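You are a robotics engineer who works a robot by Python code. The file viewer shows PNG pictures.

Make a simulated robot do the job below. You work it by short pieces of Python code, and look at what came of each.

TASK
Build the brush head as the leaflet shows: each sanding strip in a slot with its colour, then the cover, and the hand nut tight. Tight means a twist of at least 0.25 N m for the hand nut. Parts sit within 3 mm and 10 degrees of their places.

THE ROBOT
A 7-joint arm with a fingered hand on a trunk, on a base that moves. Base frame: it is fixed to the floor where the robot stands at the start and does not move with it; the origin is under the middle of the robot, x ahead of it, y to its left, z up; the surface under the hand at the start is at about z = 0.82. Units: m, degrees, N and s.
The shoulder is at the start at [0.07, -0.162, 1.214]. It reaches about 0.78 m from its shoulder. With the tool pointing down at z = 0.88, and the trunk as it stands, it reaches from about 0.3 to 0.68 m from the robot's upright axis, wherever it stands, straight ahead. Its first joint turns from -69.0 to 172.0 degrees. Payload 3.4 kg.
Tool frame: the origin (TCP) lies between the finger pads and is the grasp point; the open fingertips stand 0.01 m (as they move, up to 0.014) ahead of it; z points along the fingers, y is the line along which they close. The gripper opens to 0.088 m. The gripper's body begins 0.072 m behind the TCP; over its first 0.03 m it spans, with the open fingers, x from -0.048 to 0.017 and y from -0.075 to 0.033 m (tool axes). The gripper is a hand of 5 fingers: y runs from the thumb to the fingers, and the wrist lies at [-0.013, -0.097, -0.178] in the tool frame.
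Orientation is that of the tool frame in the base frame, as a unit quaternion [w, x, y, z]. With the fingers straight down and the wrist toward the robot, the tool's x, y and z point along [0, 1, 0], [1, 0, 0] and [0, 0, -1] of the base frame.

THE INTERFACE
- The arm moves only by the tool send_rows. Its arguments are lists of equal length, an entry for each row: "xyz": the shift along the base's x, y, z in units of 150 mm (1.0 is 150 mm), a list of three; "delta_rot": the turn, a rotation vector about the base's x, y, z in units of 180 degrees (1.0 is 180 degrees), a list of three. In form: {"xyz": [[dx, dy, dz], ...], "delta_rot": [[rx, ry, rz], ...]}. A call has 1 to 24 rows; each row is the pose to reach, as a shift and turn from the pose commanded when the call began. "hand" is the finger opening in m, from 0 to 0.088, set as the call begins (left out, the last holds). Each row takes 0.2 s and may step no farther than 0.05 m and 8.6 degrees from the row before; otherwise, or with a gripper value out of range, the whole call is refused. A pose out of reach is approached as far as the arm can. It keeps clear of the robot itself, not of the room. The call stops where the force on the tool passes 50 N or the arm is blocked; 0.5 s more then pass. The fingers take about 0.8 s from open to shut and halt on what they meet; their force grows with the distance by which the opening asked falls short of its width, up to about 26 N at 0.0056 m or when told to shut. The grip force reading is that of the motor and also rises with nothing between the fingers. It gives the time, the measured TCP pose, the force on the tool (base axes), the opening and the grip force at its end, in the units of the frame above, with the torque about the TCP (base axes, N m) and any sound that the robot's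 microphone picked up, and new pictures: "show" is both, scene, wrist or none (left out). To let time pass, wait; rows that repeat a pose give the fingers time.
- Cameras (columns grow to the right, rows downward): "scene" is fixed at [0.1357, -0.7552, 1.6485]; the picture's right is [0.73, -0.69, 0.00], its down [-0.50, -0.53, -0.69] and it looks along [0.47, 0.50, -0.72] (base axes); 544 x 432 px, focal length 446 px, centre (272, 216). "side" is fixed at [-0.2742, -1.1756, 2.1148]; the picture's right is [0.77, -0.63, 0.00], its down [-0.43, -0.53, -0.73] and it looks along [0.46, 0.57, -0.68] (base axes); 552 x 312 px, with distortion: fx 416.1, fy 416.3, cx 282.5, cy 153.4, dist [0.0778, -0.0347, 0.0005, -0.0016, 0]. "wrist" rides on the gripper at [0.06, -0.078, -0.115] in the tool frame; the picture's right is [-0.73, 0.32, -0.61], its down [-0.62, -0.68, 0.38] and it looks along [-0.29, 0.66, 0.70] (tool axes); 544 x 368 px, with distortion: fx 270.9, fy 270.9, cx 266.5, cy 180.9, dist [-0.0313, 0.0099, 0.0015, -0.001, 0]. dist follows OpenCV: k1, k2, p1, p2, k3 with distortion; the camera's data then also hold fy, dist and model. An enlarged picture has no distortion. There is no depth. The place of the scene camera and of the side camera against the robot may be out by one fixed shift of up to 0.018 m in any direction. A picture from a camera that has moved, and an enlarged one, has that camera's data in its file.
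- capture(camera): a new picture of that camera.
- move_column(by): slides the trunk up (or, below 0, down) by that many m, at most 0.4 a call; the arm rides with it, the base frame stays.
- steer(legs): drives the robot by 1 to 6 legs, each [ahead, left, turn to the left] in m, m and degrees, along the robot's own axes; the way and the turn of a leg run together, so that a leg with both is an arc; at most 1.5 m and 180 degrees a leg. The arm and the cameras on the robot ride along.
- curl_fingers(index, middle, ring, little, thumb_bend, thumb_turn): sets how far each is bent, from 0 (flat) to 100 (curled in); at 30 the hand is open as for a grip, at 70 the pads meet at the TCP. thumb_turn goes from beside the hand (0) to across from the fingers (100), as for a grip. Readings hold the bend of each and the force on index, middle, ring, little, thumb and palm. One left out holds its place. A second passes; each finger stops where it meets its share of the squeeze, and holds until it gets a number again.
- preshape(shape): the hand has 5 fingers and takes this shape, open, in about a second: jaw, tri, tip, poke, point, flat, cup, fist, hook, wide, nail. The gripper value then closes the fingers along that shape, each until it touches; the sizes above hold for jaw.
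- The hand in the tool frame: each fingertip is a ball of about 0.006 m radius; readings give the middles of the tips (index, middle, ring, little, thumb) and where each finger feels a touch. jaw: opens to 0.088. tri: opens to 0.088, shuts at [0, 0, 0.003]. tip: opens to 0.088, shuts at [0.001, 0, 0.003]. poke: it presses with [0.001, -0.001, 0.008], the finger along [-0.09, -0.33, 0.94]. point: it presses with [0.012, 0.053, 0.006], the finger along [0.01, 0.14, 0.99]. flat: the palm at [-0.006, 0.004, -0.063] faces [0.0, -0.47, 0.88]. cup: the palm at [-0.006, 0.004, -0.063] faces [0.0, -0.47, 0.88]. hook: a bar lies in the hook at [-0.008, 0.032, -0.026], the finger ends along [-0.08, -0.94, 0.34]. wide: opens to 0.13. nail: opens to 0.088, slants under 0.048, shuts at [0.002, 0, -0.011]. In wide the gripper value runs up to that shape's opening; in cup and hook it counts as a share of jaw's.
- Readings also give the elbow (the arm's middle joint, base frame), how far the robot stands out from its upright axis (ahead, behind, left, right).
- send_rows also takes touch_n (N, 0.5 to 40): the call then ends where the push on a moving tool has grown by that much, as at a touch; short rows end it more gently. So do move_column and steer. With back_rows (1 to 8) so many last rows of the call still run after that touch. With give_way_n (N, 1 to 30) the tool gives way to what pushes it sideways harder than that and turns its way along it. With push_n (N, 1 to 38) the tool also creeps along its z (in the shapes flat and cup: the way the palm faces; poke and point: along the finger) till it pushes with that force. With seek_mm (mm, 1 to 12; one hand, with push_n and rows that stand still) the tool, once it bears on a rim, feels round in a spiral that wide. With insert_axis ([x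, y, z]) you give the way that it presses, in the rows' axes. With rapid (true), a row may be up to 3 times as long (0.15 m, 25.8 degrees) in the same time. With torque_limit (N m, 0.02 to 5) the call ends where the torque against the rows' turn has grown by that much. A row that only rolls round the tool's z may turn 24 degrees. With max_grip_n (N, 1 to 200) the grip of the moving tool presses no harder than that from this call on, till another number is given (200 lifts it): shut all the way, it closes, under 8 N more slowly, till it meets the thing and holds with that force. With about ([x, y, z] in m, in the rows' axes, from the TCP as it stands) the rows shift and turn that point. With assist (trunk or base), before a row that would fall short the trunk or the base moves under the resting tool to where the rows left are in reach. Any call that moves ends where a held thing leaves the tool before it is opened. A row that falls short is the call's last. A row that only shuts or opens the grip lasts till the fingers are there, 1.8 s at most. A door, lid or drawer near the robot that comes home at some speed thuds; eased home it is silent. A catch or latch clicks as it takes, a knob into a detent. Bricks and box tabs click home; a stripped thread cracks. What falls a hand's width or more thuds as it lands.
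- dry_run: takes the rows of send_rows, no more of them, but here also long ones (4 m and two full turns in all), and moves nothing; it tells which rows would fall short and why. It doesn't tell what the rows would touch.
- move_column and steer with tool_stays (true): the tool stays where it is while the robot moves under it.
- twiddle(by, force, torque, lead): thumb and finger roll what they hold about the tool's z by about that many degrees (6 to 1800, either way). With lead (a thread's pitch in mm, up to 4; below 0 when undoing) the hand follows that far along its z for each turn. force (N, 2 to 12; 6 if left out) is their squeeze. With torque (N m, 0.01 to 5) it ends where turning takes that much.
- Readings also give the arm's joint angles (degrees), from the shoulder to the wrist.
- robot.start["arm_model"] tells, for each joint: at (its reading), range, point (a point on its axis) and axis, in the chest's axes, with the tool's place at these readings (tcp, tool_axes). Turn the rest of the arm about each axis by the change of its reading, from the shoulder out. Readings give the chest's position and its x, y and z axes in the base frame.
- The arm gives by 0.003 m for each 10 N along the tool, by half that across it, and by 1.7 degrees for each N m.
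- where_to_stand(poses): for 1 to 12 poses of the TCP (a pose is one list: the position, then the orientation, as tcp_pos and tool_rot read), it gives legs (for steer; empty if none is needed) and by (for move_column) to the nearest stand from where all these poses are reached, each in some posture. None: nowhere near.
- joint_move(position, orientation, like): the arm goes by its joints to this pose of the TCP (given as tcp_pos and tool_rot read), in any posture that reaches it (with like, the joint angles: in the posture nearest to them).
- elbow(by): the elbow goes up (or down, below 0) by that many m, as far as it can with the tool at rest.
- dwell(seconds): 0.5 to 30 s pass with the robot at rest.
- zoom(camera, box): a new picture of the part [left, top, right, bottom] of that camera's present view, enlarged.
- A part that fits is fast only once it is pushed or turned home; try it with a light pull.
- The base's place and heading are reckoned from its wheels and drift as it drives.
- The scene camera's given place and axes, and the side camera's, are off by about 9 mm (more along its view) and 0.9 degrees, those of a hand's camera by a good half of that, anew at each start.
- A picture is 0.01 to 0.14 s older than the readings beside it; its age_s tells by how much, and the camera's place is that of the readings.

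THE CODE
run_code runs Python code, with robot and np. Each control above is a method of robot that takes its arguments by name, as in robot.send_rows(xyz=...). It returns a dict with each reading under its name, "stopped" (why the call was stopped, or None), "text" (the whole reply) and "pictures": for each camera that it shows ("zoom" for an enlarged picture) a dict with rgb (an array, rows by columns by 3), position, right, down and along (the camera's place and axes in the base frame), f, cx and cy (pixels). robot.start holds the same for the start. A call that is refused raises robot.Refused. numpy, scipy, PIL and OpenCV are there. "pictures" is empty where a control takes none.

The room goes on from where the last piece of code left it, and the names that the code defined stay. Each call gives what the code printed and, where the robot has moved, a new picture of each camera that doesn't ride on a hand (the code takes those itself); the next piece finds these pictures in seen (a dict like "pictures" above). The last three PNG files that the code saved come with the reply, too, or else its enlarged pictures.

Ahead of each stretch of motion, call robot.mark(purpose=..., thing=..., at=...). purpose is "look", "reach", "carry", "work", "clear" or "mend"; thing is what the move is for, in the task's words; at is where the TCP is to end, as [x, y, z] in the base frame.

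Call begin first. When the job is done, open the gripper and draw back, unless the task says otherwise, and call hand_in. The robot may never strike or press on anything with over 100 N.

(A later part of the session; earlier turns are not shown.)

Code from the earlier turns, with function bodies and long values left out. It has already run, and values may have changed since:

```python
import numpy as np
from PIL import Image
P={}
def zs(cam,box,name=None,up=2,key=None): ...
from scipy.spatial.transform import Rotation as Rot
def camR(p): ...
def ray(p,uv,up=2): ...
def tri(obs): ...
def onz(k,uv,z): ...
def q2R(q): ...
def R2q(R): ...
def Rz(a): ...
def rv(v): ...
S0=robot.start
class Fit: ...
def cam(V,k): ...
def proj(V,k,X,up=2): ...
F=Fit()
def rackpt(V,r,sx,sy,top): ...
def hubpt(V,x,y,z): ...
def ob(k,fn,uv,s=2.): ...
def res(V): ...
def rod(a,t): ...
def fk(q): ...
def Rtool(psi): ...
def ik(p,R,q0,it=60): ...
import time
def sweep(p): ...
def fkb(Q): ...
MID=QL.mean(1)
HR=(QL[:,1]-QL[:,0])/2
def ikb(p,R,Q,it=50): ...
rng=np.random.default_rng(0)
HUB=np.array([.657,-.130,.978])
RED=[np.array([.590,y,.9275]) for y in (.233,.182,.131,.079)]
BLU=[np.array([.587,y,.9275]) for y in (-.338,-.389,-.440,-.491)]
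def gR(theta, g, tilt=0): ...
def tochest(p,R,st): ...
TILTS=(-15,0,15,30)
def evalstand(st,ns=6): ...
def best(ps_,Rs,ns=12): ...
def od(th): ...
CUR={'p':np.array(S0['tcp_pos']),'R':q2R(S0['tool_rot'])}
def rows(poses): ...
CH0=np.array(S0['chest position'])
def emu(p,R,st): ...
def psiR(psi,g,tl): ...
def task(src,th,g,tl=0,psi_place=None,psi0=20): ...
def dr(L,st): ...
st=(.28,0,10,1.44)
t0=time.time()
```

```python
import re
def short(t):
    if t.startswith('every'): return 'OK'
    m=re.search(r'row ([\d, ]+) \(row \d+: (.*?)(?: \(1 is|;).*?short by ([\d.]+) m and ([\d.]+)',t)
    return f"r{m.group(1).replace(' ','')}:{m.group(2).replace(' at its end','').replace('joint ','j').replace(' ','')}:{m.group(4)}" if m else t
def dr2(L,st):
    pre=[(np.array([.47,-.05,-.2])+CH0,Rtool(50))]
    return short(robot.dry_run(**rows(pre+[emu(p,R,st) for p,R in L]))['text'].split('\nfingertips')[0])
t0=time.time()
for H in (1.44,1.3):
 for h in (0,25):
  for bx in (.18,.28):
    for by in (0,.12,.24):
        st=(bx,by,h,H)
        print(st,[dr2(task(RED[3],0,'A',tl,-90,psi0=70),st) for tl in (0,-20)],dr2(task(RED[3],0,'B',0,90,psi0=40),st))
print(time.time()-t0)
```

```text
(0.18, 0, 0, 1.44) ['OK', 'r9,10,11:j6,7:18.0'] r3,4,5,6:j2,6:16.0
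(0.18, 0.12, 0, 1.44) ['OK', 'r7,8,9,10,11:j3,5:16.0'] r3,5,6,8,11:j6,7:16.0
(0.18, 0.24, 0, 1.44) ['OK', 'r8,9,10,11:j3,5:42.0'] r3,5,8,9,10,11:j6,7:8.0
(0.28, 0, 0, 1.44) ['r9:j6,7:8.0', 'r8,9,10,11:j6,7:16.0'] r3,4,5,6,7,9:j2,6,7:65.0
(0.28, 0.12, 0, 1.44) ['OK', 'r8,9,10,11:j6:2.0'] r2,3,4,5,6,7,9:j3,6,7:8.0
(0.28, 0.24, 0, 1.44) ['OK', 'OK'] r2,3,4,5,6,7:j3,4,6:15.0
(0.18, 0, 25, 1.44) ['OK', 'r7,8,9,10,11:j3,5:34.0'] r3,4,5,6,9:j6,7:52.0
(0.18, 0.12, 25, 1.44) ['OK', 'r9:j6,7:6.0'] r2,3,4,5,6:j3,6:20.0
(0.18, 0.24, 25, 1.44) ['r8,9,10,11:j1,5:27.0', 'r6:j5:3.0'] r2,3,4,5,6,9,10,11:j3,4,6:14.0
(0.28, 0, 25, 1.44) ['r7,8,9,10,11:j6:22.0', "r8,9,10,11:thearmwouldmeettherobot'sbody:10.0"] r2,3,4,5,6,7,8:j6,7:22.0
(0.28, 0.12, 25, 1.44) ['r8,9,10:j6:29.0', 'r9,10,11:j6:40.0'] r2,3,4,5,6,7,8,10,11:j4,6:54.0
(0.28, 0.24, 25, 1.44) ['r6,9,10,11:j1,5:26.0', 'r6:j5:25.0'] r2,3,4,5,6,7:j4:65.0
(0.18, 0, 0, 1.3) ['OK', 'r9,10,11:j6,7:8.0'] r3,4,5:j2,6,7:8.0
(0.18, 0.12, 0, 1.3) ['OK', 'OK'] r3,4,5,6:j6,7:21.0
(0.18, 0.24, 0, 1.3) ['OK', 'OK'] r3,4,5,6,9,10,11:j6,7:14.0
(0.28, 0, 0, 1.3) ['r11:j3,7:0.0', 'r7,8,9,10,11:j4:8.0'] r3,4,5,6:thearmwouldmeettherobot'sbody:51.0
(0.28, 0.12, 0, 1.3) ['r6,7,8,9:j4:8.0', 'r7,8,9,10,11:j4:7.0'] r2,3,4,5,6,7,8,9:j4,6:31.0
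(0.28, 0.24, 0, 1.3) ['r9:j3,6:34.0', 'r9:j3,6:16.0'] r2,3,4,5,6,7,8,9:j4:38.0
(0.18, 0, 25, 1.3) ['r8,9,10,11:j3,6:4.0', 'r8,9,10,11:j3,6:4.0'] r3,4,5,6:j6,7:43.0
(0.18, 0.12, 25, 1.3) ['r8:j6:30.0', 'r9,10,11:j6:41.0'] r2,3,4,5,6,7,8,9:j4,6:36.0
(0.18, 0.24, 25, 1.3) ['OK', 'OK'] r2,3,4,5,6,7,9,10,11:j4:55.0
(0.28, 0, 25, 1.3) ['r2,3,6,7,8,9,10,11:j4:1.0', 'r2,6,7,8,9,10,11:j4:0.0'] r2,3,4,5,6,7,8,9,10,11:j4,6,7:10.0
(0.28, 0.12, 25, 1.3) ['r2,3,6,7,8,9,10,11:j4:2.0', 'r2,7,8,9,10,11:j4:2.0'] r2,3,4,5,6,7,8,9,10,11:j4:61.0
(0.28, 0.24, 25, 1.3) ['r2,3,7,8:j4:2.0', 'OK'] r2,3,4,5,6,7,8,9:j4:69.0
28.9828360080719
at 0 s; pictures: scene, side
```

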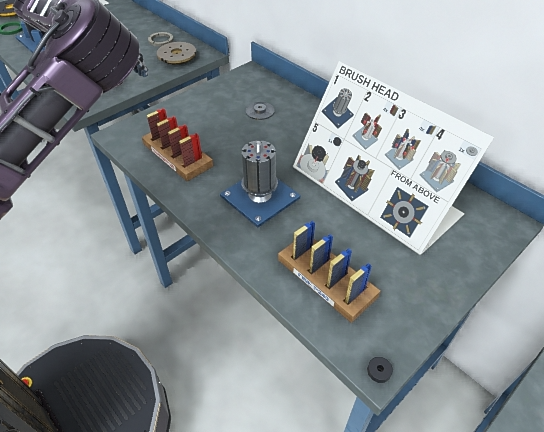

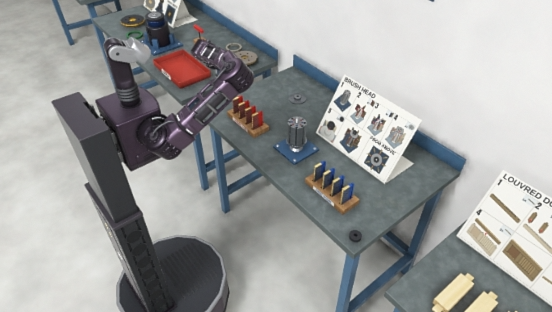

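```python
def taskB(src,th,g,tl,pl):
    # come from above the hub
    pk=90 if g=='A' else -90
    L=[]
    a=HUB+[0,-.05,.1];b=src+[0,0,.06]
    for s in (.33,.66): L.append((a+(b-a)*s,psiR(45+(pk-45)*s,g,tl*s)))
    L.append((src+[0,0,.03],psiR(pk,g,tl)));L.append((src+[0,0,-.012],psiR(pk,g,tl)));L.append((src+[0,0,.03],psiR(pk,g,tl)))
    a=src+[0,0,.12];b=HUB+od(th)*.064+[0,0,.10]
    for s in (.25,.5,.75,1): L.append((a+(b-a)*s,psiR(pk+(pl-pk)*s,g,tl)))
    L.append((b+[0,0,-.05],psiR(pl,g,tl)));L.append((b+[0,0,-.112],psiR(pl,g,tl)))
    return L
t0=time.time()
for h in (0,):
  for bx in (.19,.24,.29):
    for by in (-.06,.03,.12):
        st=(bx,by,h,1.44)
        print(st,'r0',dr2(task(RED[2],0,'A',0,-90,psi0=70),st),'| r90',dr2(task(RED[0],90,'A',0,0,psi0=70),st),'| r270',[dr2(task(RED[3],270,'A',tl,180,psi0=70),st) for tl in (0,20)])
        print('    b45A',dr2(taskB(BLU[1],45,'A',0,-45),st),'| b45B',dr2(taskB(BLU[2],45,'B',0,135),st),'| b135',dr2(taskB(BLU[1],135,'A',0,45),st),'| b225A',dr2(taskB(BLU[0],225,'A',0,135),st),'| b225B',dr2(taskB(BLU[2],225,'B',0,-45),st),'| b315B',dr2(taskB(BLU[3],315,'B',0,45),st))
print(time.time()-t0)
```

```text
(0.19, -0.06, 0, 1.44) r0 OK | r90 r3,4,5:thearmwouldmeettherobot'sbody:5.0 | r270 ['r9,10,11:j3,7:74.0', 'r9,10,11:j3,6,7:15.0']
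    b45A OK | b45B r9,12:j3:23.0 | b135 OK | b225A OK | b225B OK | b315B OK
(0.19, 0.03, 0, 1.44) r0 OK | r90 OK | r270 ['r9,10,11:j3,7:60.0', 'r9,10,11:j3,6:31.0']
    b45A r5:j5,6:0.0 | b45B r12:j5,6:0.0 | b135 r5:j5,6:0.0 | b225A OK | b225B OK | b315B OK
(0.19, 0.12, 0, 1.44) r0 OK | r90 OK | r270 ['r9,10,11:j3,6,7:27.0', 'r9,10,11:j3,6:42.0']
    b45A r4,5,6,7:j5,6:12.0 | b45B r10,11,12:j5,6:3.0 | b135 r4,5,6,7:j5,6:12.0 | b225A r4,5,6,7:j5,6:6.0 | b225B OK | b315B r5:thearmisstretched:0.0
(0.24, -0.06, 0, 1.44) r0 OK | r90 r3,4,5:thearmwouldmeettherobot'sbody:3.0 | r270 ['r9,10,11:j6,7:113.0', 'r9,10,11:j3,7:33.0']
    b45A OK | b45B OK | b135 OK | b225A OK | b225B r8,9,10:j3,6:8.0 | b315B OK
(0.24, 0.03, 0, 1.44) r0 OK | r90 OK | r270 ['r9:j6,7:200.0', 'r9,10:j3,7:13.0']
    b45A OK | b45B OK | b135 OK | b225A OK | b225B r10:j3,6:12.0 | b315B OK
(0.24, 0.12, 0, 1.44) r0 OK | r90 OK | r270 ['r9,10,11:j6,7:185.0', 'r9,10,11:j3,6:14.0']
    b45A r4,5,6,7:j6:7.0 | b45B OK | b135 r4,5,6,7:j6:7.0 | b225A r5:j5,6:0.0 | b225B OK | b315B OK
(0.29, -0.06, 0, 1.44) r0 r9,10,11:j6,7:22.0 | r90 r3,4,5:thearmwouldmeettherobot'sbody:1.0 | r270 ['r9,10,11:j3,6:172.0', 'r9,10,11:j6,7:93.0']
    b45A OK | b45B OK | b135 OK | b225A r3:j3:7.0 | b225B r7,8,9,10,11,12:j3,6,7:4.0 | b315B OK
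(0.29, 0.03, 0, 1.44) r0 r9,10:j6,7:12.0 | r90 OK | r270 ['r6,9,10,11:j3:7.0', 'r7,9,10,11:j3:15.0']
    b45A OK | b45B OK | b135 OK | b225A OK | b225B r8,9,10,11,12:j3,6:4.0 | b315B OK
(0.29, 0.12, 0, 1.44) r0 OK | r90 OK | r270 ['r6,9,10,11:j3:13.0', 'r6,9:j3:1.0']
    b45A r4,5,6:j5,6:3.0 | b45B OK | b135 r4,5,6:j5,6:3.0 | b225A r5:j6:0.0 | b225B r10:j3,6:1.0 | b315B OK
29.624016523361206
at 0 s; pictures: scene, side
```

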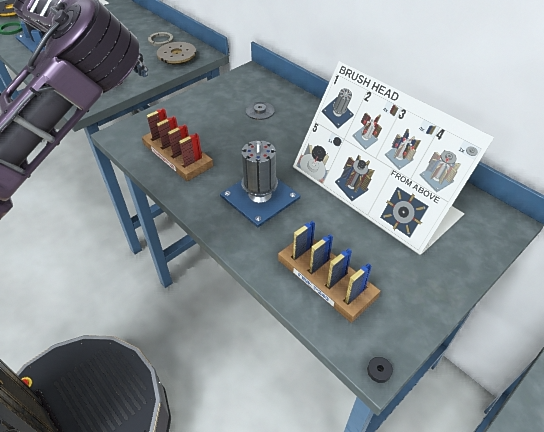

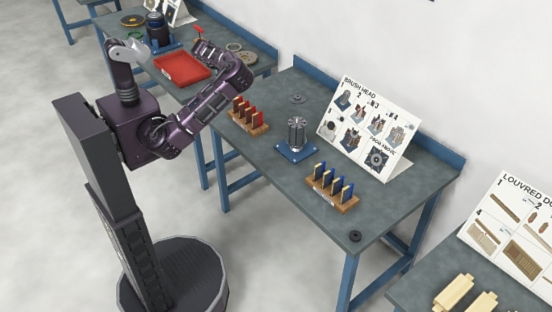

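```python
t0=time.time()
for h in (0,15,30):
  for bx in (.24,.31):
    for by in (-.04,.04,.12):
        st=(bx,by,h,1.44)
        print(st,'r270A',[dr2(task(RED[3],270,'A',tl,180,psi0=70),st) for tl in (0,20,35)])
for h in (0,15):
  for bx in (.14,.2,.26):
    for by in (.12,.2,.28):
        st=(bx,by,h,1.44)
        print(st,'r270B',[dr2(task(RED[3],270,'B',tl,0,psi0=20),st) for tl in (0,20)])
print(time.time()-t0)
```

```text
(0.24, -0.04, 0, 1.44) r270A ['r9,10,11:j6,7:110.0', 'r9,10,11:j3,7:28.0', 'OK']
(0.24, 0.04, 0, 1.44) r270A ['r9:j6,7:199.0', 'r9:j3,7:10.0', 'r10,11:j3,6:1.0']
(0.24, 0.12, 0, 1.44) r270A ['r9,10,11:j6,7:185.0', 'r9,10,11:j3,6:14.0', 'r9,10,11:j3,6:42.0']
(0.31, -0.04, 0, 1.44) r270A ['r7,9,10,11:j3:22.0', 'r9,10,11:j3,6:183.0', 'r9,10,11:j6:194.0']
(0.31, 0.04, 0, 1.44) r270A ['r9,10,11:j3,6:161.0', 'r7,9,10,11:j3:14.0', 'OK']
(0.31, 0.12, 0, 1.44) r270A ['r9,10,11:j3,6:130.0', 'r7,9:j3:22.0', 'OK']
(0.24, -0.04, 15, 1.44) r270A ['r6:j3:5.0', 'OK', 'OK']
(0.24, 0.04, 15, 1.44) r270A ['r6:j3:10.0', 'r7,11:j3:18.0', 'OK']
(0.24, 0.12, 15, 1.44) r270A ['r6:j3:16.0', 'r6,9,10,11:j3:4.0', 'r9,10,11:j3,6:9.0']
(0.31, -0.04, 15, 1.44) r270A ['r7:j3:18.0', 'r7:j3:3.0', 'OK']
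(0.31, 0.04, 15, 1.44) r270A ['OK', 'r7:j3:14.0', 'OK']
(0.31, 0.12, 15, 1.44) r270A ['OK', 'r2,9,10,11:j4:3.0', 'r2,9:j4:8.0']
(0.24, -0.04, 30, 1.44) r270A ['r6:j3:3.0', 'r7:j3:11.0', 'OK']
(0.24, 0.04, 30, 1.44) r270A ['r6:j3:9.0', 'r7,10,11:j3:21.0', "r7,10,11:thearmcan'ttakethatposefromthisposture:15.0"]
(0.24, 0.12, 30, 1.44) r270A ['r6,9:j3:13.0', "r6,10,11:thearmcan'ttakethatposefromthisposture:5.0", 'r9,10,11:j1,5:19.0']
(0.31, -0.04, 30, 1.44) r270A ['OK', 'r7:j3:2.0', 'OK']
(0.31, 0.04, 30, 1.44) r270A ['OK', 'r2,7,10,11:j4:4.0', 'r2,3,7,9,10,11:j4:7.0']
(0.31, 0.12, 30, 1.44) r270A ['r2:j4:0.0', 'r2,3:j4:5.0', 'r2,3,9,10,11:j4:10.0']
(0.14, 0.12, 0, 1.44) r270B ['OK', 'r3,4,5,6,7:j6,7:40.0']
(0.14, 0.2, 0, 1.44) r270B ['OK', 'r3,4,5,6:j6,7:36.0']
(0.14, 0.28, 0, 1.44) r270B ['OK', 'r3,4,5,6,10,11:j6,7:24.0']
(0.2, 0.12, 0, 1.44) r270B ['r3,4,5,6:j6,7:35.0', 'r2,3,4,5,6,7:j6,7:3.0']
(0.2, 0.2, 0, 1.44) r270B ['r3,4,5,6:j6,7:34.0', 'r3,4,5,6,7:j3,6:56.0']
(0.2, 0.28, 0, 1.44) r270B ['r3,5,9:j6,7:12.0', 'r3,4,5,6:j3,6:44.0']
(0.26, 0.12, 0, 1.44) r270B ['r2,3,4,5,6,7,8:j6,7:9.0', 'r2,3,4,5,6,7,8:j3,6,7:17.0']
(0.26, 0.2, 0, 1.44) r270B ['r2,3,4,5,6,7:j3,6:19.0', 'r2,3,4,5,6,7,9:j3,6:18.0']
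(0.26, 0.28, 0, 1.44) r270B ['r2,3,4,5,6,7:j3,6:15.0', 'r2,3,4,5,6,9,10,11:j3,4,6:12.0']
(0.14, 0.12, 15, 1.44) r270B ['r3,5,6:j6,7:20.0', 'r3,4,5,6,7,9:j6,7:52.0']
(0.14, 0.2, 15, 1.44) r270B ['r3,5:j6,7:12.0', 'r3,4,5,6,9,10,11:j6,7:44.0']
(0.14, 0.28, 15, 1.44) r270B ['OK', 'r3,4,5,6,9,11:j6,7:31.0']
(0.2, 0.12, 15, 1.44) r270B ['r2,3,4,5,6,7:j3,6,7:6.0', 'r2,3,4,5,6,7,10,11:j3,6:22.0']
(0.2, 0.2, 15, 1.44) r270B ['r2,3,4,5,6,7:j3,6:23.0', 'r2,3,4,5,6,7:j3,6:20.0']
(0.2, 0.28, 15, 1.44) r270B ['r2,3,4,5,6,9:j3,6:14.0', 'r3,4,5,6:j6:55.0']
(0.26, 0.12, 15, 1.44) r270B ['r2,3,4,5,6,7,8,9,10,11:j3,6:30.0', 'r2,3,4,5,6,7,8,10,11:j3,4,6:36.0']
(0.26, 0.2, 15, 1.44) r270B ['r2,3,4,5,6,7,8:j4,6:48.0', 'r2,3,4,5,6,7:j4:50.0']
(0.26, 0.28, 15, 1.44) r270B ['r2,3,4,5,6,7:j4:55.0', 'r2,3,4,5,6,7:j4:56.0']
37.31912660598755
at 0 s; pictures: scene, side
```

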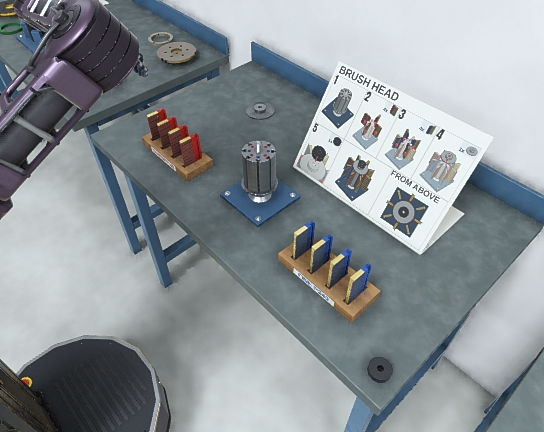

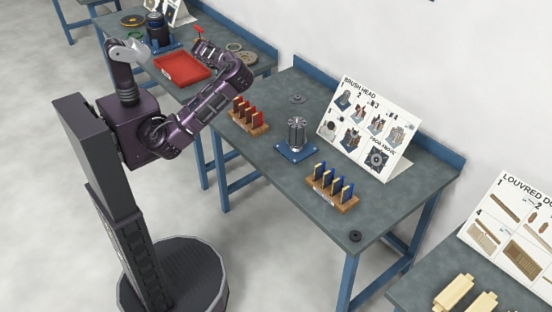

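```python
def ok(s): return 'Y' if s=='OK' else '.'
t0=time.time()
for st in [(.24,.02,0,1.44),(.24,.02,8,1.44),(.24,.02,15,1.44),(.21,.0,8,1.44),(.24,-.02,8,1.44),(.21,.0,15,1.44),(.27,.04,8,1.44)]:
    s=str(st)
    for nm,fn,tls in [('r0',lambda tl:task(RED[2],0,'A',tl,-90,psi0=70),(0,10,20)),('r90',lambda tl:task(RED[0],90,'A',tl,0,psi0=70),(0,10,20)),('r180',lambda tl:task(RED[1],180,'A',tl,90,psi0=70),(10,)),('r270',lambda tl:task(RED[3],270,'A',tl,180,psi0=70),(20,28,36)),
        ('b45B',lambda tl:taskB(BLU[2],45,'B',tl,135),(-10,0,10)),('b135',lambda tl:taskB(BLU[1],135,'A',tl,45),(0,10,20)),('b225',lambda tl:taskB(BLU[0],225,'A',tl,135),(0,10,20)),('b315',lambda tl:taskB(BLU[3],315,'B',tl,45),(0,10))]:
        s+=f' {nm}:'+''.join(ok(dr2(fn(tl),st)) for tl in tls)
    print(s)
print(time.time()-t0)
```

```text
(0.24, 0.02, 0, 1.44) r0:YYY r90:YYY r180:Y r270:.Y. b45B:YY. b135:YYY b225:YYY b315:YY
(0.24, 0.02, 8, 1.44) r0:YYY r90:YYY r180:Y r270:YYY b45B:YYY b135:YYY b225:YYY b315:YY
(0.24, 0.02, 15, 1.44) r0:YYY r90:YY. r180:Y r270:.YY b45B:YYY b135:Y.. b225:Y.. b315:YY
(0.21, 0.0, 8, 1.44) r0:YY. r90:YYY r180:Y r270:YY. b45B:YY. b135:YYY b225:YYY b315:YY
(0.24, -0.02, 8, 1.44) r0:YYY r90:YYY r180:Y r270:YYY b45B:YYY b135:YYY b225:YYY b315:YY
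(0.21, 0.0, 15, 1.44) r0:YYY r90:YYY r180:Y r270:YY. b45B:YYY b135:YY. b225:YY. b315:YY
(0.27, 0.04, 8, 1.44) r0:.Y. r90:YY. r180:Y r270:.YY b45B:YY. b135:Y.. b225:YY. b315:YY
29.91623067855835
at 0 s; pictures: scene, side
```

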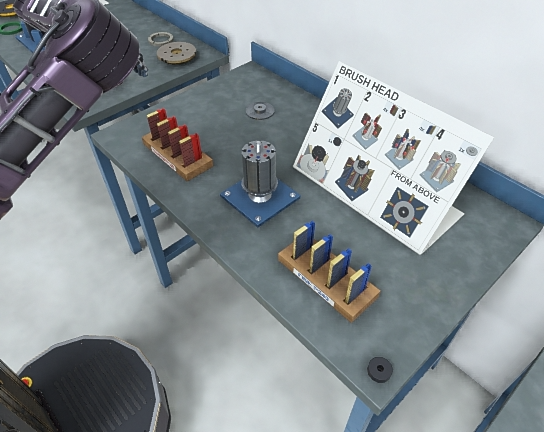

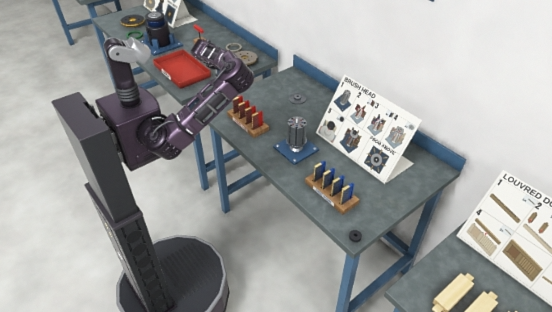

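```python
def box_for(camn,X,margin=4,Vv=None,base=None):
    # zoom box round 3D points X (uses the calibrated camera)
    V=Vv or F.v
    b=base or robot.capture(camera=camn)['pictures'][camn]
    k={'scene':'s','side':'d','wrist':'w'}[camn]+'_tmp';P[k]=b
    o,R=cam(V,k);c=(np.asarray(X,float)-o)@R;x=c[:,0]/c[:,2];y=c[:,1]/c[:,2]
    if 'dist' in b:
        k1,k2,p1,p2,k3=b['dist'];r2=x*x+y*y;g=1+k1*r2+k2*r2*r2
        x,y=x*g+2*p1*x*y+p2*(r2+2*x*x),y*g+p1*(r2+2*y*y)+2*p2*x*y
    u=b['f']*x+b['cx'];v=b.get('fy',b['f'])*y+b['cy'];H,W=b['rgb'].shape[:2]
    return [max(0,u.min()-margin),max(0,v.min()-margin),min(W,u.max()+margin),min(H,v.max()+margin)]
def cube(c,d): return np.array(c)+np.array([[a,b,e] for a in(-1,1) for b in(-1,1) for e in(-1,1)])*np.array(d)
for i,s in enumerate(RED+BLU):
    zs('scene',box_for('scene',cube(s+[.01,0,-.04],[.032,.008,.043])),key=f's_st{i}')
zs('scene',box_for('scene',cube(BLU[3]+[.025,0,-.005],[.014,.006,.01]),1),'a.png',key='s_b3top')
zs('wrist',[350,300,368,320],'b.png',key='w0_b0top')
zs('wrist',[92,100,122,124],'c.png',key='w0_r0top')
for k in('s_b3top','w0_b0top','w0_r0top'):print(P[k]['f'])
```

```text
7142.9
4076.2
4076.2
at 0 s; pictures: a.png, b.png, c.png
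```

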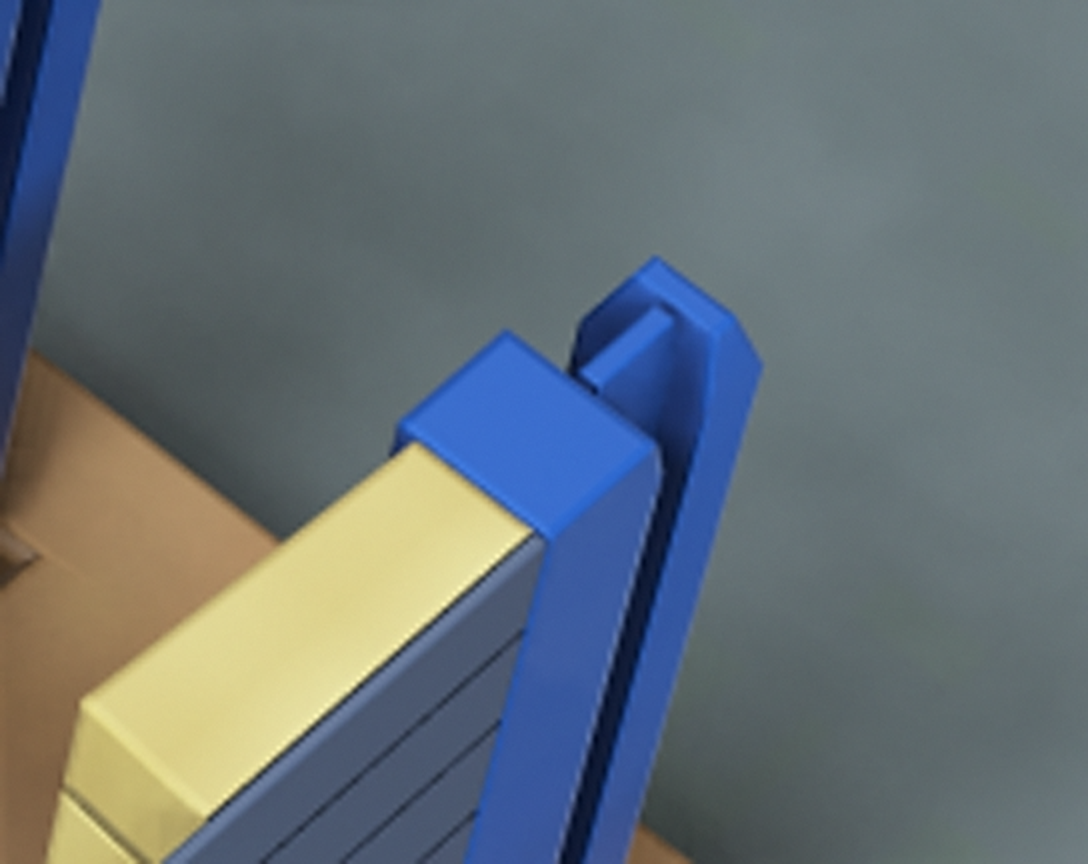

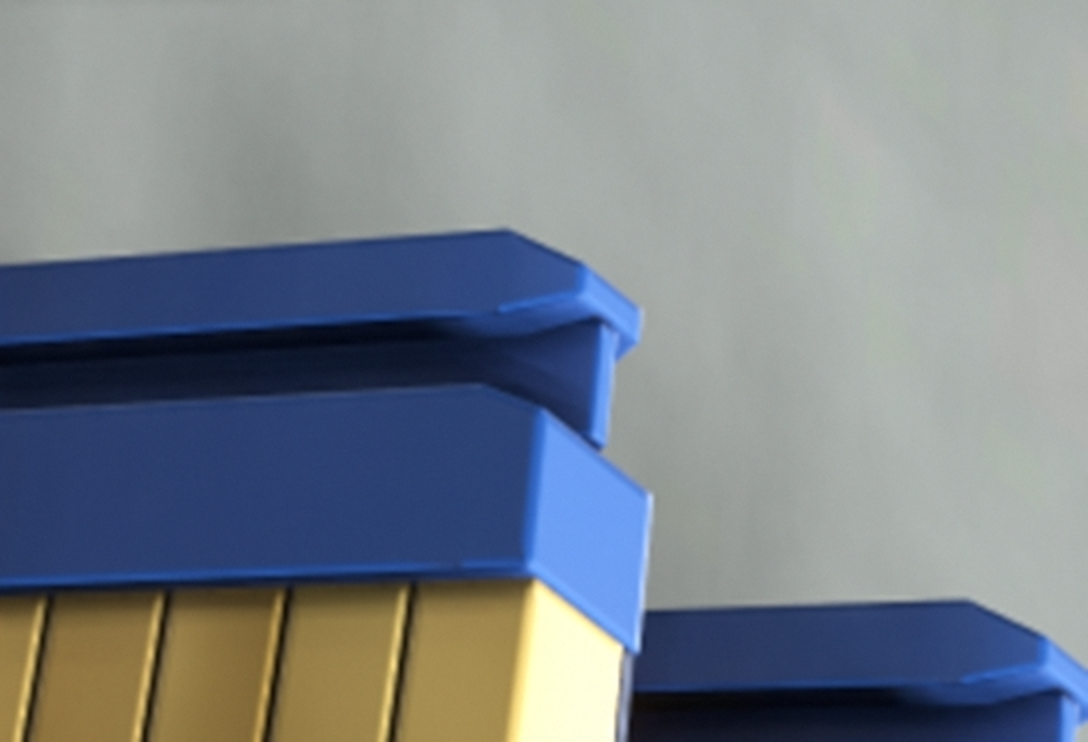

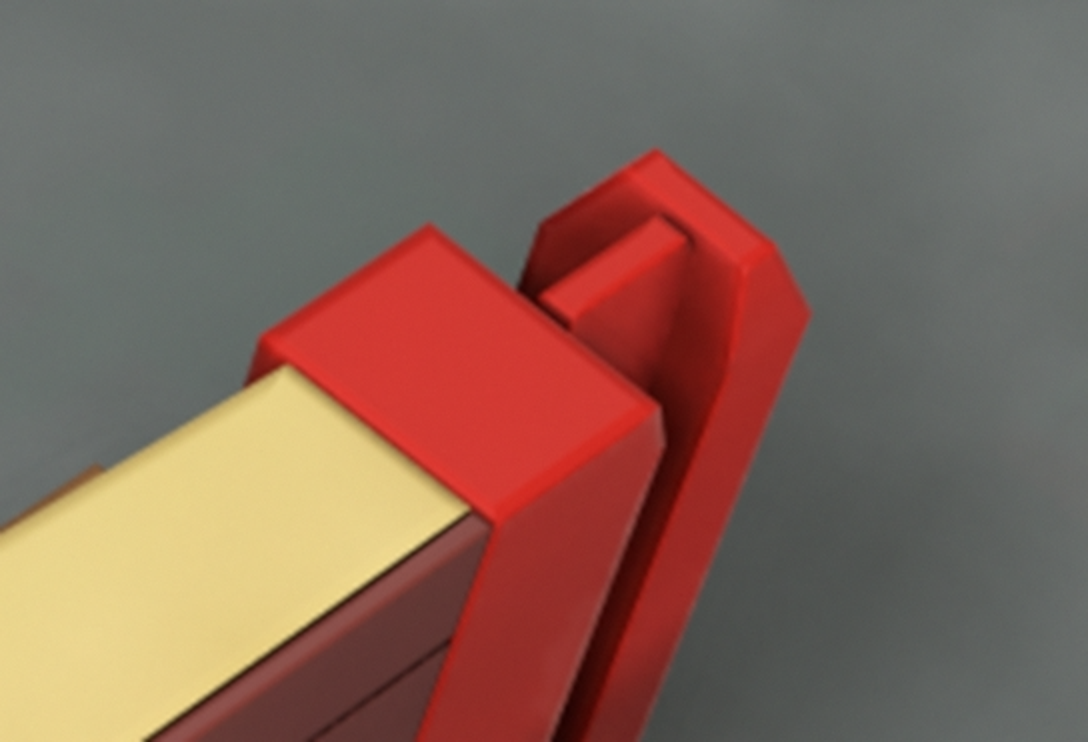

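```python
G=Fit();G.v.update({k:F.v[k].copy() for k in('s_t','s_r','w_t','w_r')})
names=dict(bv=.0055,bu=.009,ch=.0015,cl=.004,yv=.0045,yl=.03,fb=.022,fbt=.0205,ff=.017,fft=.0185,fv=.005,fvt=.003,tl=.005,nv=.001,nz=.001)
for k,v in names.items(): G.add(k,v,.003)
for k,s in (('s_b3top',BLU[3]),('w0_r0top',RED[0]),('w0_b0top',BLU[0])): G.add('p'+k,[s[0]+.016,s[1]],.01);G.add('r'+k,[0,0,0],.02)
def sp(V,n):
    g={k:V[k][0] for k in names};s=1 if n[-1]=='+' else -1;n=n[:-1]
    return {'bo':(0,s*g['bv'],0),'bi':(-g['bu']+g['ch'],s*g['bv'],0),'bc':(-g['bu'],s*g['bv'],-g['cl']),'yi':(0,s*g['yv'],0),'yo':(g['yl'],s*g['yv'],0),
     'tb':(-g['fbt'],s*g['fvt'],0),'tf':(-g['fft'],s*g['fvt'],0),'fb':(-g['fb'],s*g['fv'],-g['tl']),'ff':(-g['ff'],s*g['fv'],-g['tl']),'ni':(-g['fft']+.0003,s*g['nv'],-g['nz']),'no':(-g['bu']+.0003,s*g['nv'],-g['nz'])}[n]
D={'s_b3top':{'bo-':(400,428),'bi-':(505,330),'bi+':(655,437),'bo+':(550,538),'bc+':(662,468),'yi-':(416,442),'yi+':(533,531),'yo-':(82,700),'yo+':(208,818),'tb-':(657,256),'tb+':(737,317),'tf+':(716,338),'tf-':(637,277),'fb+':(763,366),'ff-':(577,328),'ff+':(706,420),'ni-':(658,306),'ni+':(676,318),'no-':(578,376),'no+':(598,390)},
'w0_r0top':{'bo-':(262,338),'bi-':(430,224),'bi+':(660,407),'bo+':(495,525),'bc+':(666,442),'yi-':(287,363),'yi+':(470,511),'tb-':(657,149),'tb+':(775,243),'tf+':(741,268),'tf-':(624,173),'fb+':(812,315),'ff-':(541,223),'ff+':(725,375),'ni-':(659,214),'ni+':(689,240),'no-':(538,296),'no+':(568,321)},
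'w0_b0top':{'bi-':(543,407),'bi+':(653,493),'bo+':(638,652),'bo-':(527,563),'bc-':(484,383),'yi-':(532,580),'tb-':(583,266),'tb+':(642,310),'tf+':(638,341),'tf-':(581,297),'fb-':(511,229),'ff-':(500,312)}}
def rs(V): return np.concatenate([(proj(V,k,np.r_[V['p'+k],.9275]+rv(V['r'+k])@Rz(np.pi)@np.array(sp(V,n)))-uv)/2 for k in D for n,uv in D[k].items()])
r=G.solve(rs,keys=list(G.pr),show=False)
print({k:round(G.v[k][0]*1000,2) for k in names});print({k:G.v[k] for k in G.v if k[0] in 'pr'});print(np.round(rs(G.v),1))
# slot corners in hub frame
def onzV(V,k,uv,z,up=2):
    o,R=cam(V,k);p=P[k];u,v=np.array(uv,float)/up;d=R@np.array([(u-p['cx'])/p['f'],(v-p['cy'])/p['f'],1.]);return o+d*(z-o[2])/d[2]
zh=F.v['zt'][0]+F.v['hubd'][0]
for th,L in [(225,[(449,584),(551,586),(549,629),(447,626),(473,627),(519,628),(472,651),(519,653)]),(315,[(782,385),(780,449),(843,450),(846,386),(846,403),(882,404),(883,433)]),(135,[(256,374),(250,438),(187,437),(192,373),(155,389),(151,419)]),(180,[(283,507),(347,554),(301,583),(236,536),(224,564),(256,588)])]:
    print(th,[np.round(1000*(Rz(np.radians(th)+F.v['hub'][2]).T@(onzV(F.v,'s_hubtop',uv,zh)-np.r_[F.v['hub'][:2],zh]))[:2],1).tolist() for uv in L])
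```

```text
{'bv': np.float64(5.89), 'bu': np.float64(11.56), 'ch': np.float64(1.21), 'cl': np.float64(4.1), 'yv': np.float64(4.69), 'yl': np.float64(30.47), 'fb': np.float64(22.87), 'fbt': np.float64(21.27), 'ff': np.float64(17.2), 'fft': np.float64(19.07), 'fv': np.float64(4.93), 'fvt': np.float64(3.09), 'tl': np.float64(4.91), 'nv': np.float64(0.78), 'nz': np.float64(0.36)}
{'ps_b3top': array([ 0.6025, -0.4922]), 'rs_b3top': array([-0.0216, -0.0084, -0.009 ]), 'pw0_r0top': array([0.6067, 0.2326]), 'rw0_r0top': array([-0.0033, -0.0188, -0.0062]), 'pw0_b0top': array([ 0.6034, -0.3393]), 'rw0_b0top': array([-0.0037, -0.0133, -0.002 ])}
[-1.  -1.4  0.8  0.3  1.2  3.2 -0.6  0.6 -0.5  1.8 -1.4 -2.6  0.1 -1.7  2.2 10.8 -0.7 -1.2 -0.6  1.  -1.1 -0.2 -1.9 -0.7 -2.   0.4  0.4  0.4  1.4 -1.6 -0.3
 -0.7  0.3  0.1  1.2  1.4  1.3 -0.7  1.2 -0.3 -1.3  1.3 -0.   0.1 -0.   0.1  0.1  0.5 -2.4  0.  -1.7 -1.7  0.7 -1.9 -0.  -0.2 -0.1  0.3  0.1 -0.3 -0.6 -0.4
 -0.3 -1.2 -1.5  0.6  0.5 -0.3  1.   0.9  0.9 -0.2  2.7  1.1  2.8  0.6 -0.8 -0.4 -0.6  0.1 -0.9  0.1 -1.4  1.1  3.4  3.5  1.9 -3.   1.  -1.3  0.1 -0.5  0.5
  0.3  0.3 -0.5 -1.3  0.4 -0.5  0.7]
225 [[28.6, -5.4], [28.6, 5.4], [35.5, 5.5], [35.3, -5.2], [35.4, -2.5], [35.4, 2.4], [39.2, -2.3], [39.4, 2.6]]
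315 [[28.4, 5.2], [28.6, -5.5], [35.4, -5.4], [35.3, 5.2], [35.4, 2.4], [39.3, 2.4], [39.6, -2.5]]
135 [[28.4, -5.2], [28.2, 5.5], [35.0, 5.6], [35.3, -5.1], [39.1, -2.3], [39.1, 2.7]]
180 [[28.7, -5.0], [28.8, 5.4], [35.4, 5.6], [35.4, -4.9], [39.3, -2.3], [39.4, 3.0]]
at 0 s; pictures: none, as the robot has not moved
```

```python
LOG=[]
def upd(r,show=True):
    global LAST
    LAST=r;LOG.append({k:v for k,v in r.items() if k!='pictures'})
    if show:
        print('t',r.get('time_s'),'stop',r['stopped'],'tcp',r['tcp_pos'],'q',r['tool_rot'],'F',r['contact_force'],'T',r['wrist_torque'],'w',r['gripper_width'],'g',r['grip_force'],'ff',r['finger forces'],'J',r['joint angles'])
    return r
for i,s in enumerate(RED): zs('wrist',box_for('wrist',cube(s+[.01,0,-.04],[.032,.008,.043])),key=f'w0_st{i}')
robot.mark(purpose='reach',thing='red sanding strips',at=[0.68,0.14,1.165])
r=upd(robot.steer(legs=[[0.24,0,8]]));print(r['robot x, y, heading'])
r=upd(robot.move_column(by=0.225,tool_stays=True));print(r['text'])
```

```text
t 1.7 stop None tcp [0.6857, 0.1434, 1.165] q [-0.002, 0.656, 0.755, -0.001] F [0.2, 0.3, 0.1] T [-0.04, 0.02, 0.03] w 0.0876 g 0.1 ff [0.1, 0.1, 0.0, 0.0, 0.0, 0.0] J [124.0, 13.7, -99.9, 109.8, 83.5, -81.0, 97.0]
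[0.2421, 0.0135, 7.9]
t 5.5 stop None tcp [0.6838, 0.1429, 1.1656] q [-0.001, 0.656, 0.755, 0.001] F [-0.1, -0.4, -0.1] T [0.01, -0.03, 0.01] w 0.0876 g 0.0 ff [0.0, 0.0, 0.0, 0.0, 0.0, 0.0] J [99.2, 7.2, -119.5, 112.2, 50.4, -73.9, 118.4]
time_s: 5.5
tcp_pos: [0.6838, 0.1429, 1.1656]
tool_rot: [-0.001, 0.656, 0.755, 0.001]
contact_force: [-0.1, -0.4, -0.1]
wrist_torque: [0.01, -0.03, 0.01]
gripper_width: 0.0876
grip_force: 0.0
shape: jaw
bend: [30.0, 30.0, 30.0, 30.0, 30.0, 97.0]
finger forces: [0.0, 0.0, 0.0, 0.0, 0.0, 0.0]
fingertips: [[0.0049, 0.049, 0.0029], [-0.0086, 0.0504, 0.0035], [-0.0239, 0.0504, -0.0001], [-0.0359, 0.0485, -0.0159], [0.0005, -0.0498, 0.0009]]
joint angles: [99.2, 7.2, -119.5, 112.2, 50.4, -73.9, 118.4]
elbow: [0.6432, -0.1045, 1.4707]
trunk travel left (down, up): [-0.925, 0.015]
robot x, y, heading: [0.2424, 0.0135, 7.8]
stands out: [0.516, 0.261, 0.261, 0.261]
chest position: [0.2471, 0.0165, 1.4386]
chest axes: [[0.9902, 0.14, -0.0009], [-0.14, 0.9902, 0.0007], [0.001, -0.0006, 1.0]]
at 5 s; pictures: scene, side, 462_zoom.png, 464_zoom.png, 466_zoom.png
```

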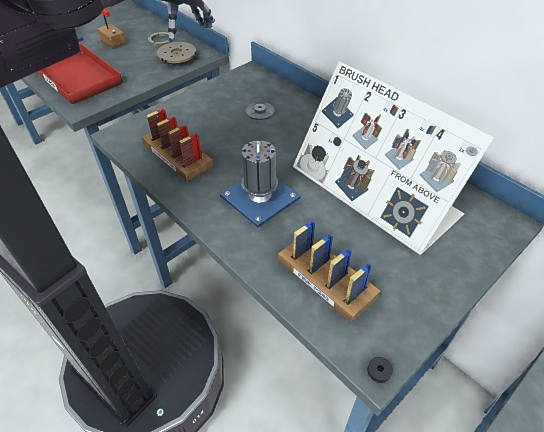

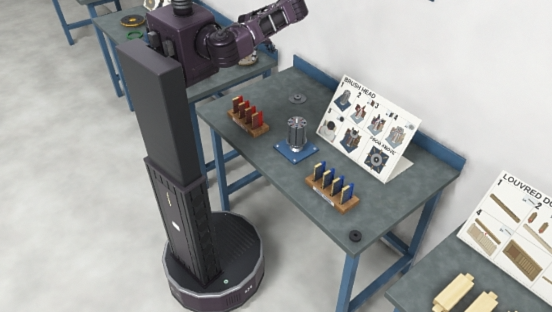

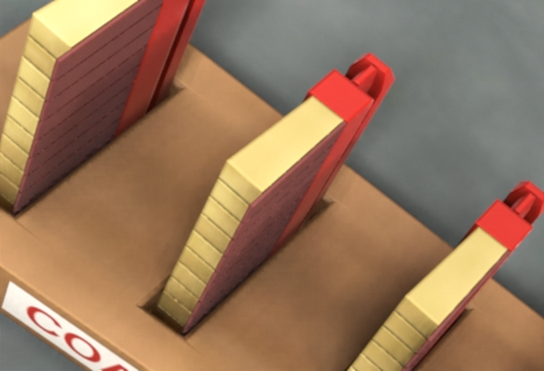

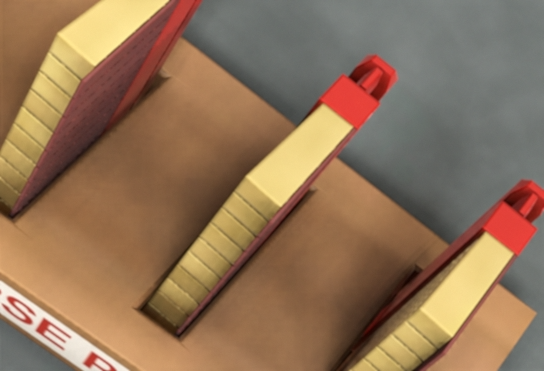

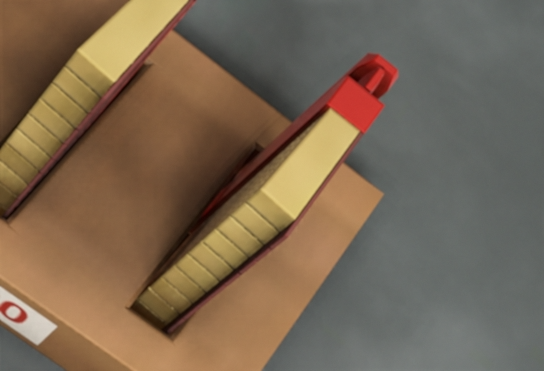

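```python
def snap(camn,name,key=None,up=2):
    p=robot.capture(camera=camn)['pictures'][camn]
    im=Image.fromarray(p['rgb']);im.resize((im.width*up,im.height*up),Image.LANCZOS).save(name)
    if key:P[key]=p
    return p
p=snap('wrist','a.png');print({k:v for k,v in p.items() if k!='rgb'})
zs('scene',[150,0,230,60],'b.png',key='s_fing1')
CUR={'p':np.array(LAST['tcp_pos']),'R':q2R(LAST['tool_rot'])};T1=CUR['p'].copy();R1=CUR['R'].copy();tips1=T1+np.array(LAST['fingertips'])@R1.T
print(proj(F.v,'s_fing1',tips1))
def drn(L): return short(robot.dry_run(**rows(L))['text'].split('\nfingertips')[0])
for nm,fn,tls in [('r0',lambda tl:task(RED[2],0,'A',tl,-90,psi0=30),(0,10,20)),('r90',lambda tl:task(RED[0],90,'A',tl,0,psi0=30),(0,10,20)),('r180',lambda tl:task(RED[1],180,'A',tl,90,psi0=30),(10,)),('r270',lambda tl:task(RED[3],270,'A',tl,180,psi0=30),(20,28,36))]:
    print(nm,[drn(fn(tl)) for tl in tls])
```

```text
{'position': array([0.5994, 0.1916, 1.2786]), 'right': array([ 0.4208, -0.6762,  0.6047]), 'down': array([-0.5896, -0.7105, -0.3842]), 'along': array([ 0.6894, -0.1948, -0.6976]), 'f': 270.9, 'cx': 266.5, 'cy': 180.9, 'fy': 270.9, 'dist': array([-0.0313,  0.0099,  0.0015, -0.001 ,  0.    ]), 'model': 'radial', 'age_s': 0.042}
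[[683.6254 300.2058]
 [744.2952 322.4312]
 [804.7482 326.9323]
 [837.6197 259.7742]
 [282.8941 504.3349]]
r0 ['OK', 'OK', 'OK']
r90 ['OK', 'OK', 'OK']
r180 ['OK']
r270 ['r6,10:j3:16.0', 'OK', 'OK']
at 5 s; pictures: scene, side, a.png, b.png
```

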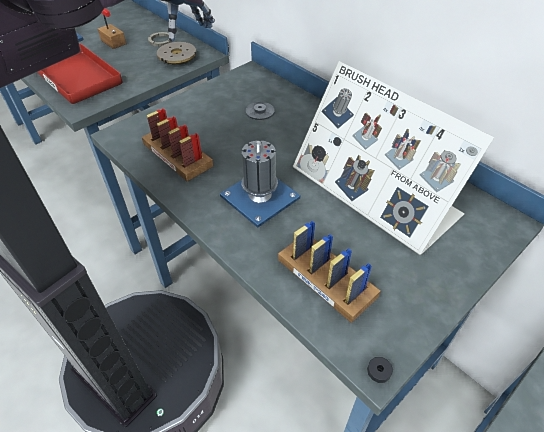

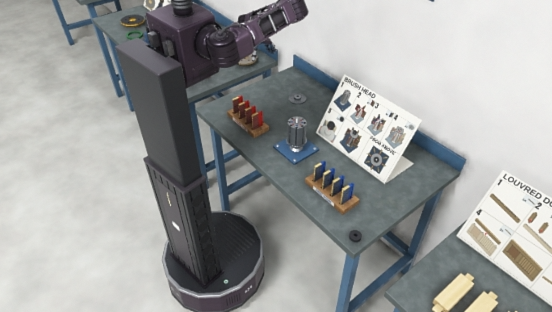

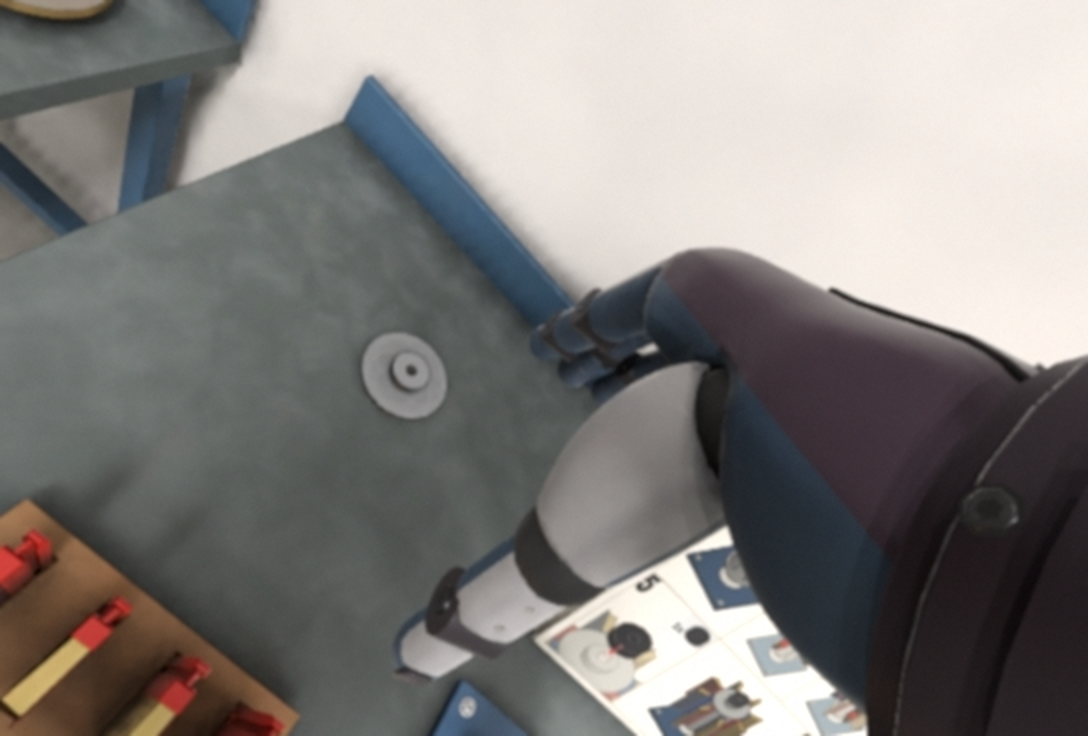

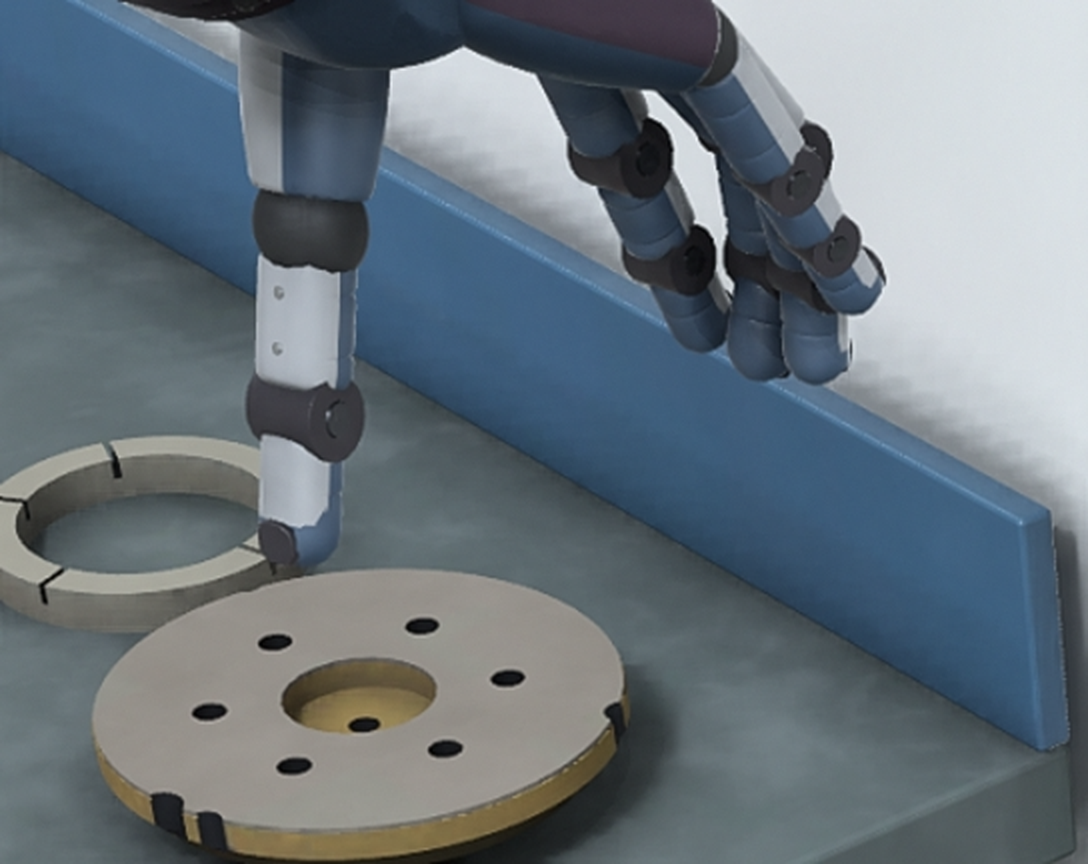

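```python
zs('wrist',[0,240,160,368],'a.png',key='w1_red')
zs('wrist',[172,160,232,215],'b.png',key='w1_cover')
zs('wrist',[205,300,305,368],'c.png',key='w1_base')
```

```text
at 5 s; pictures: a.png, b.png, c.png
```

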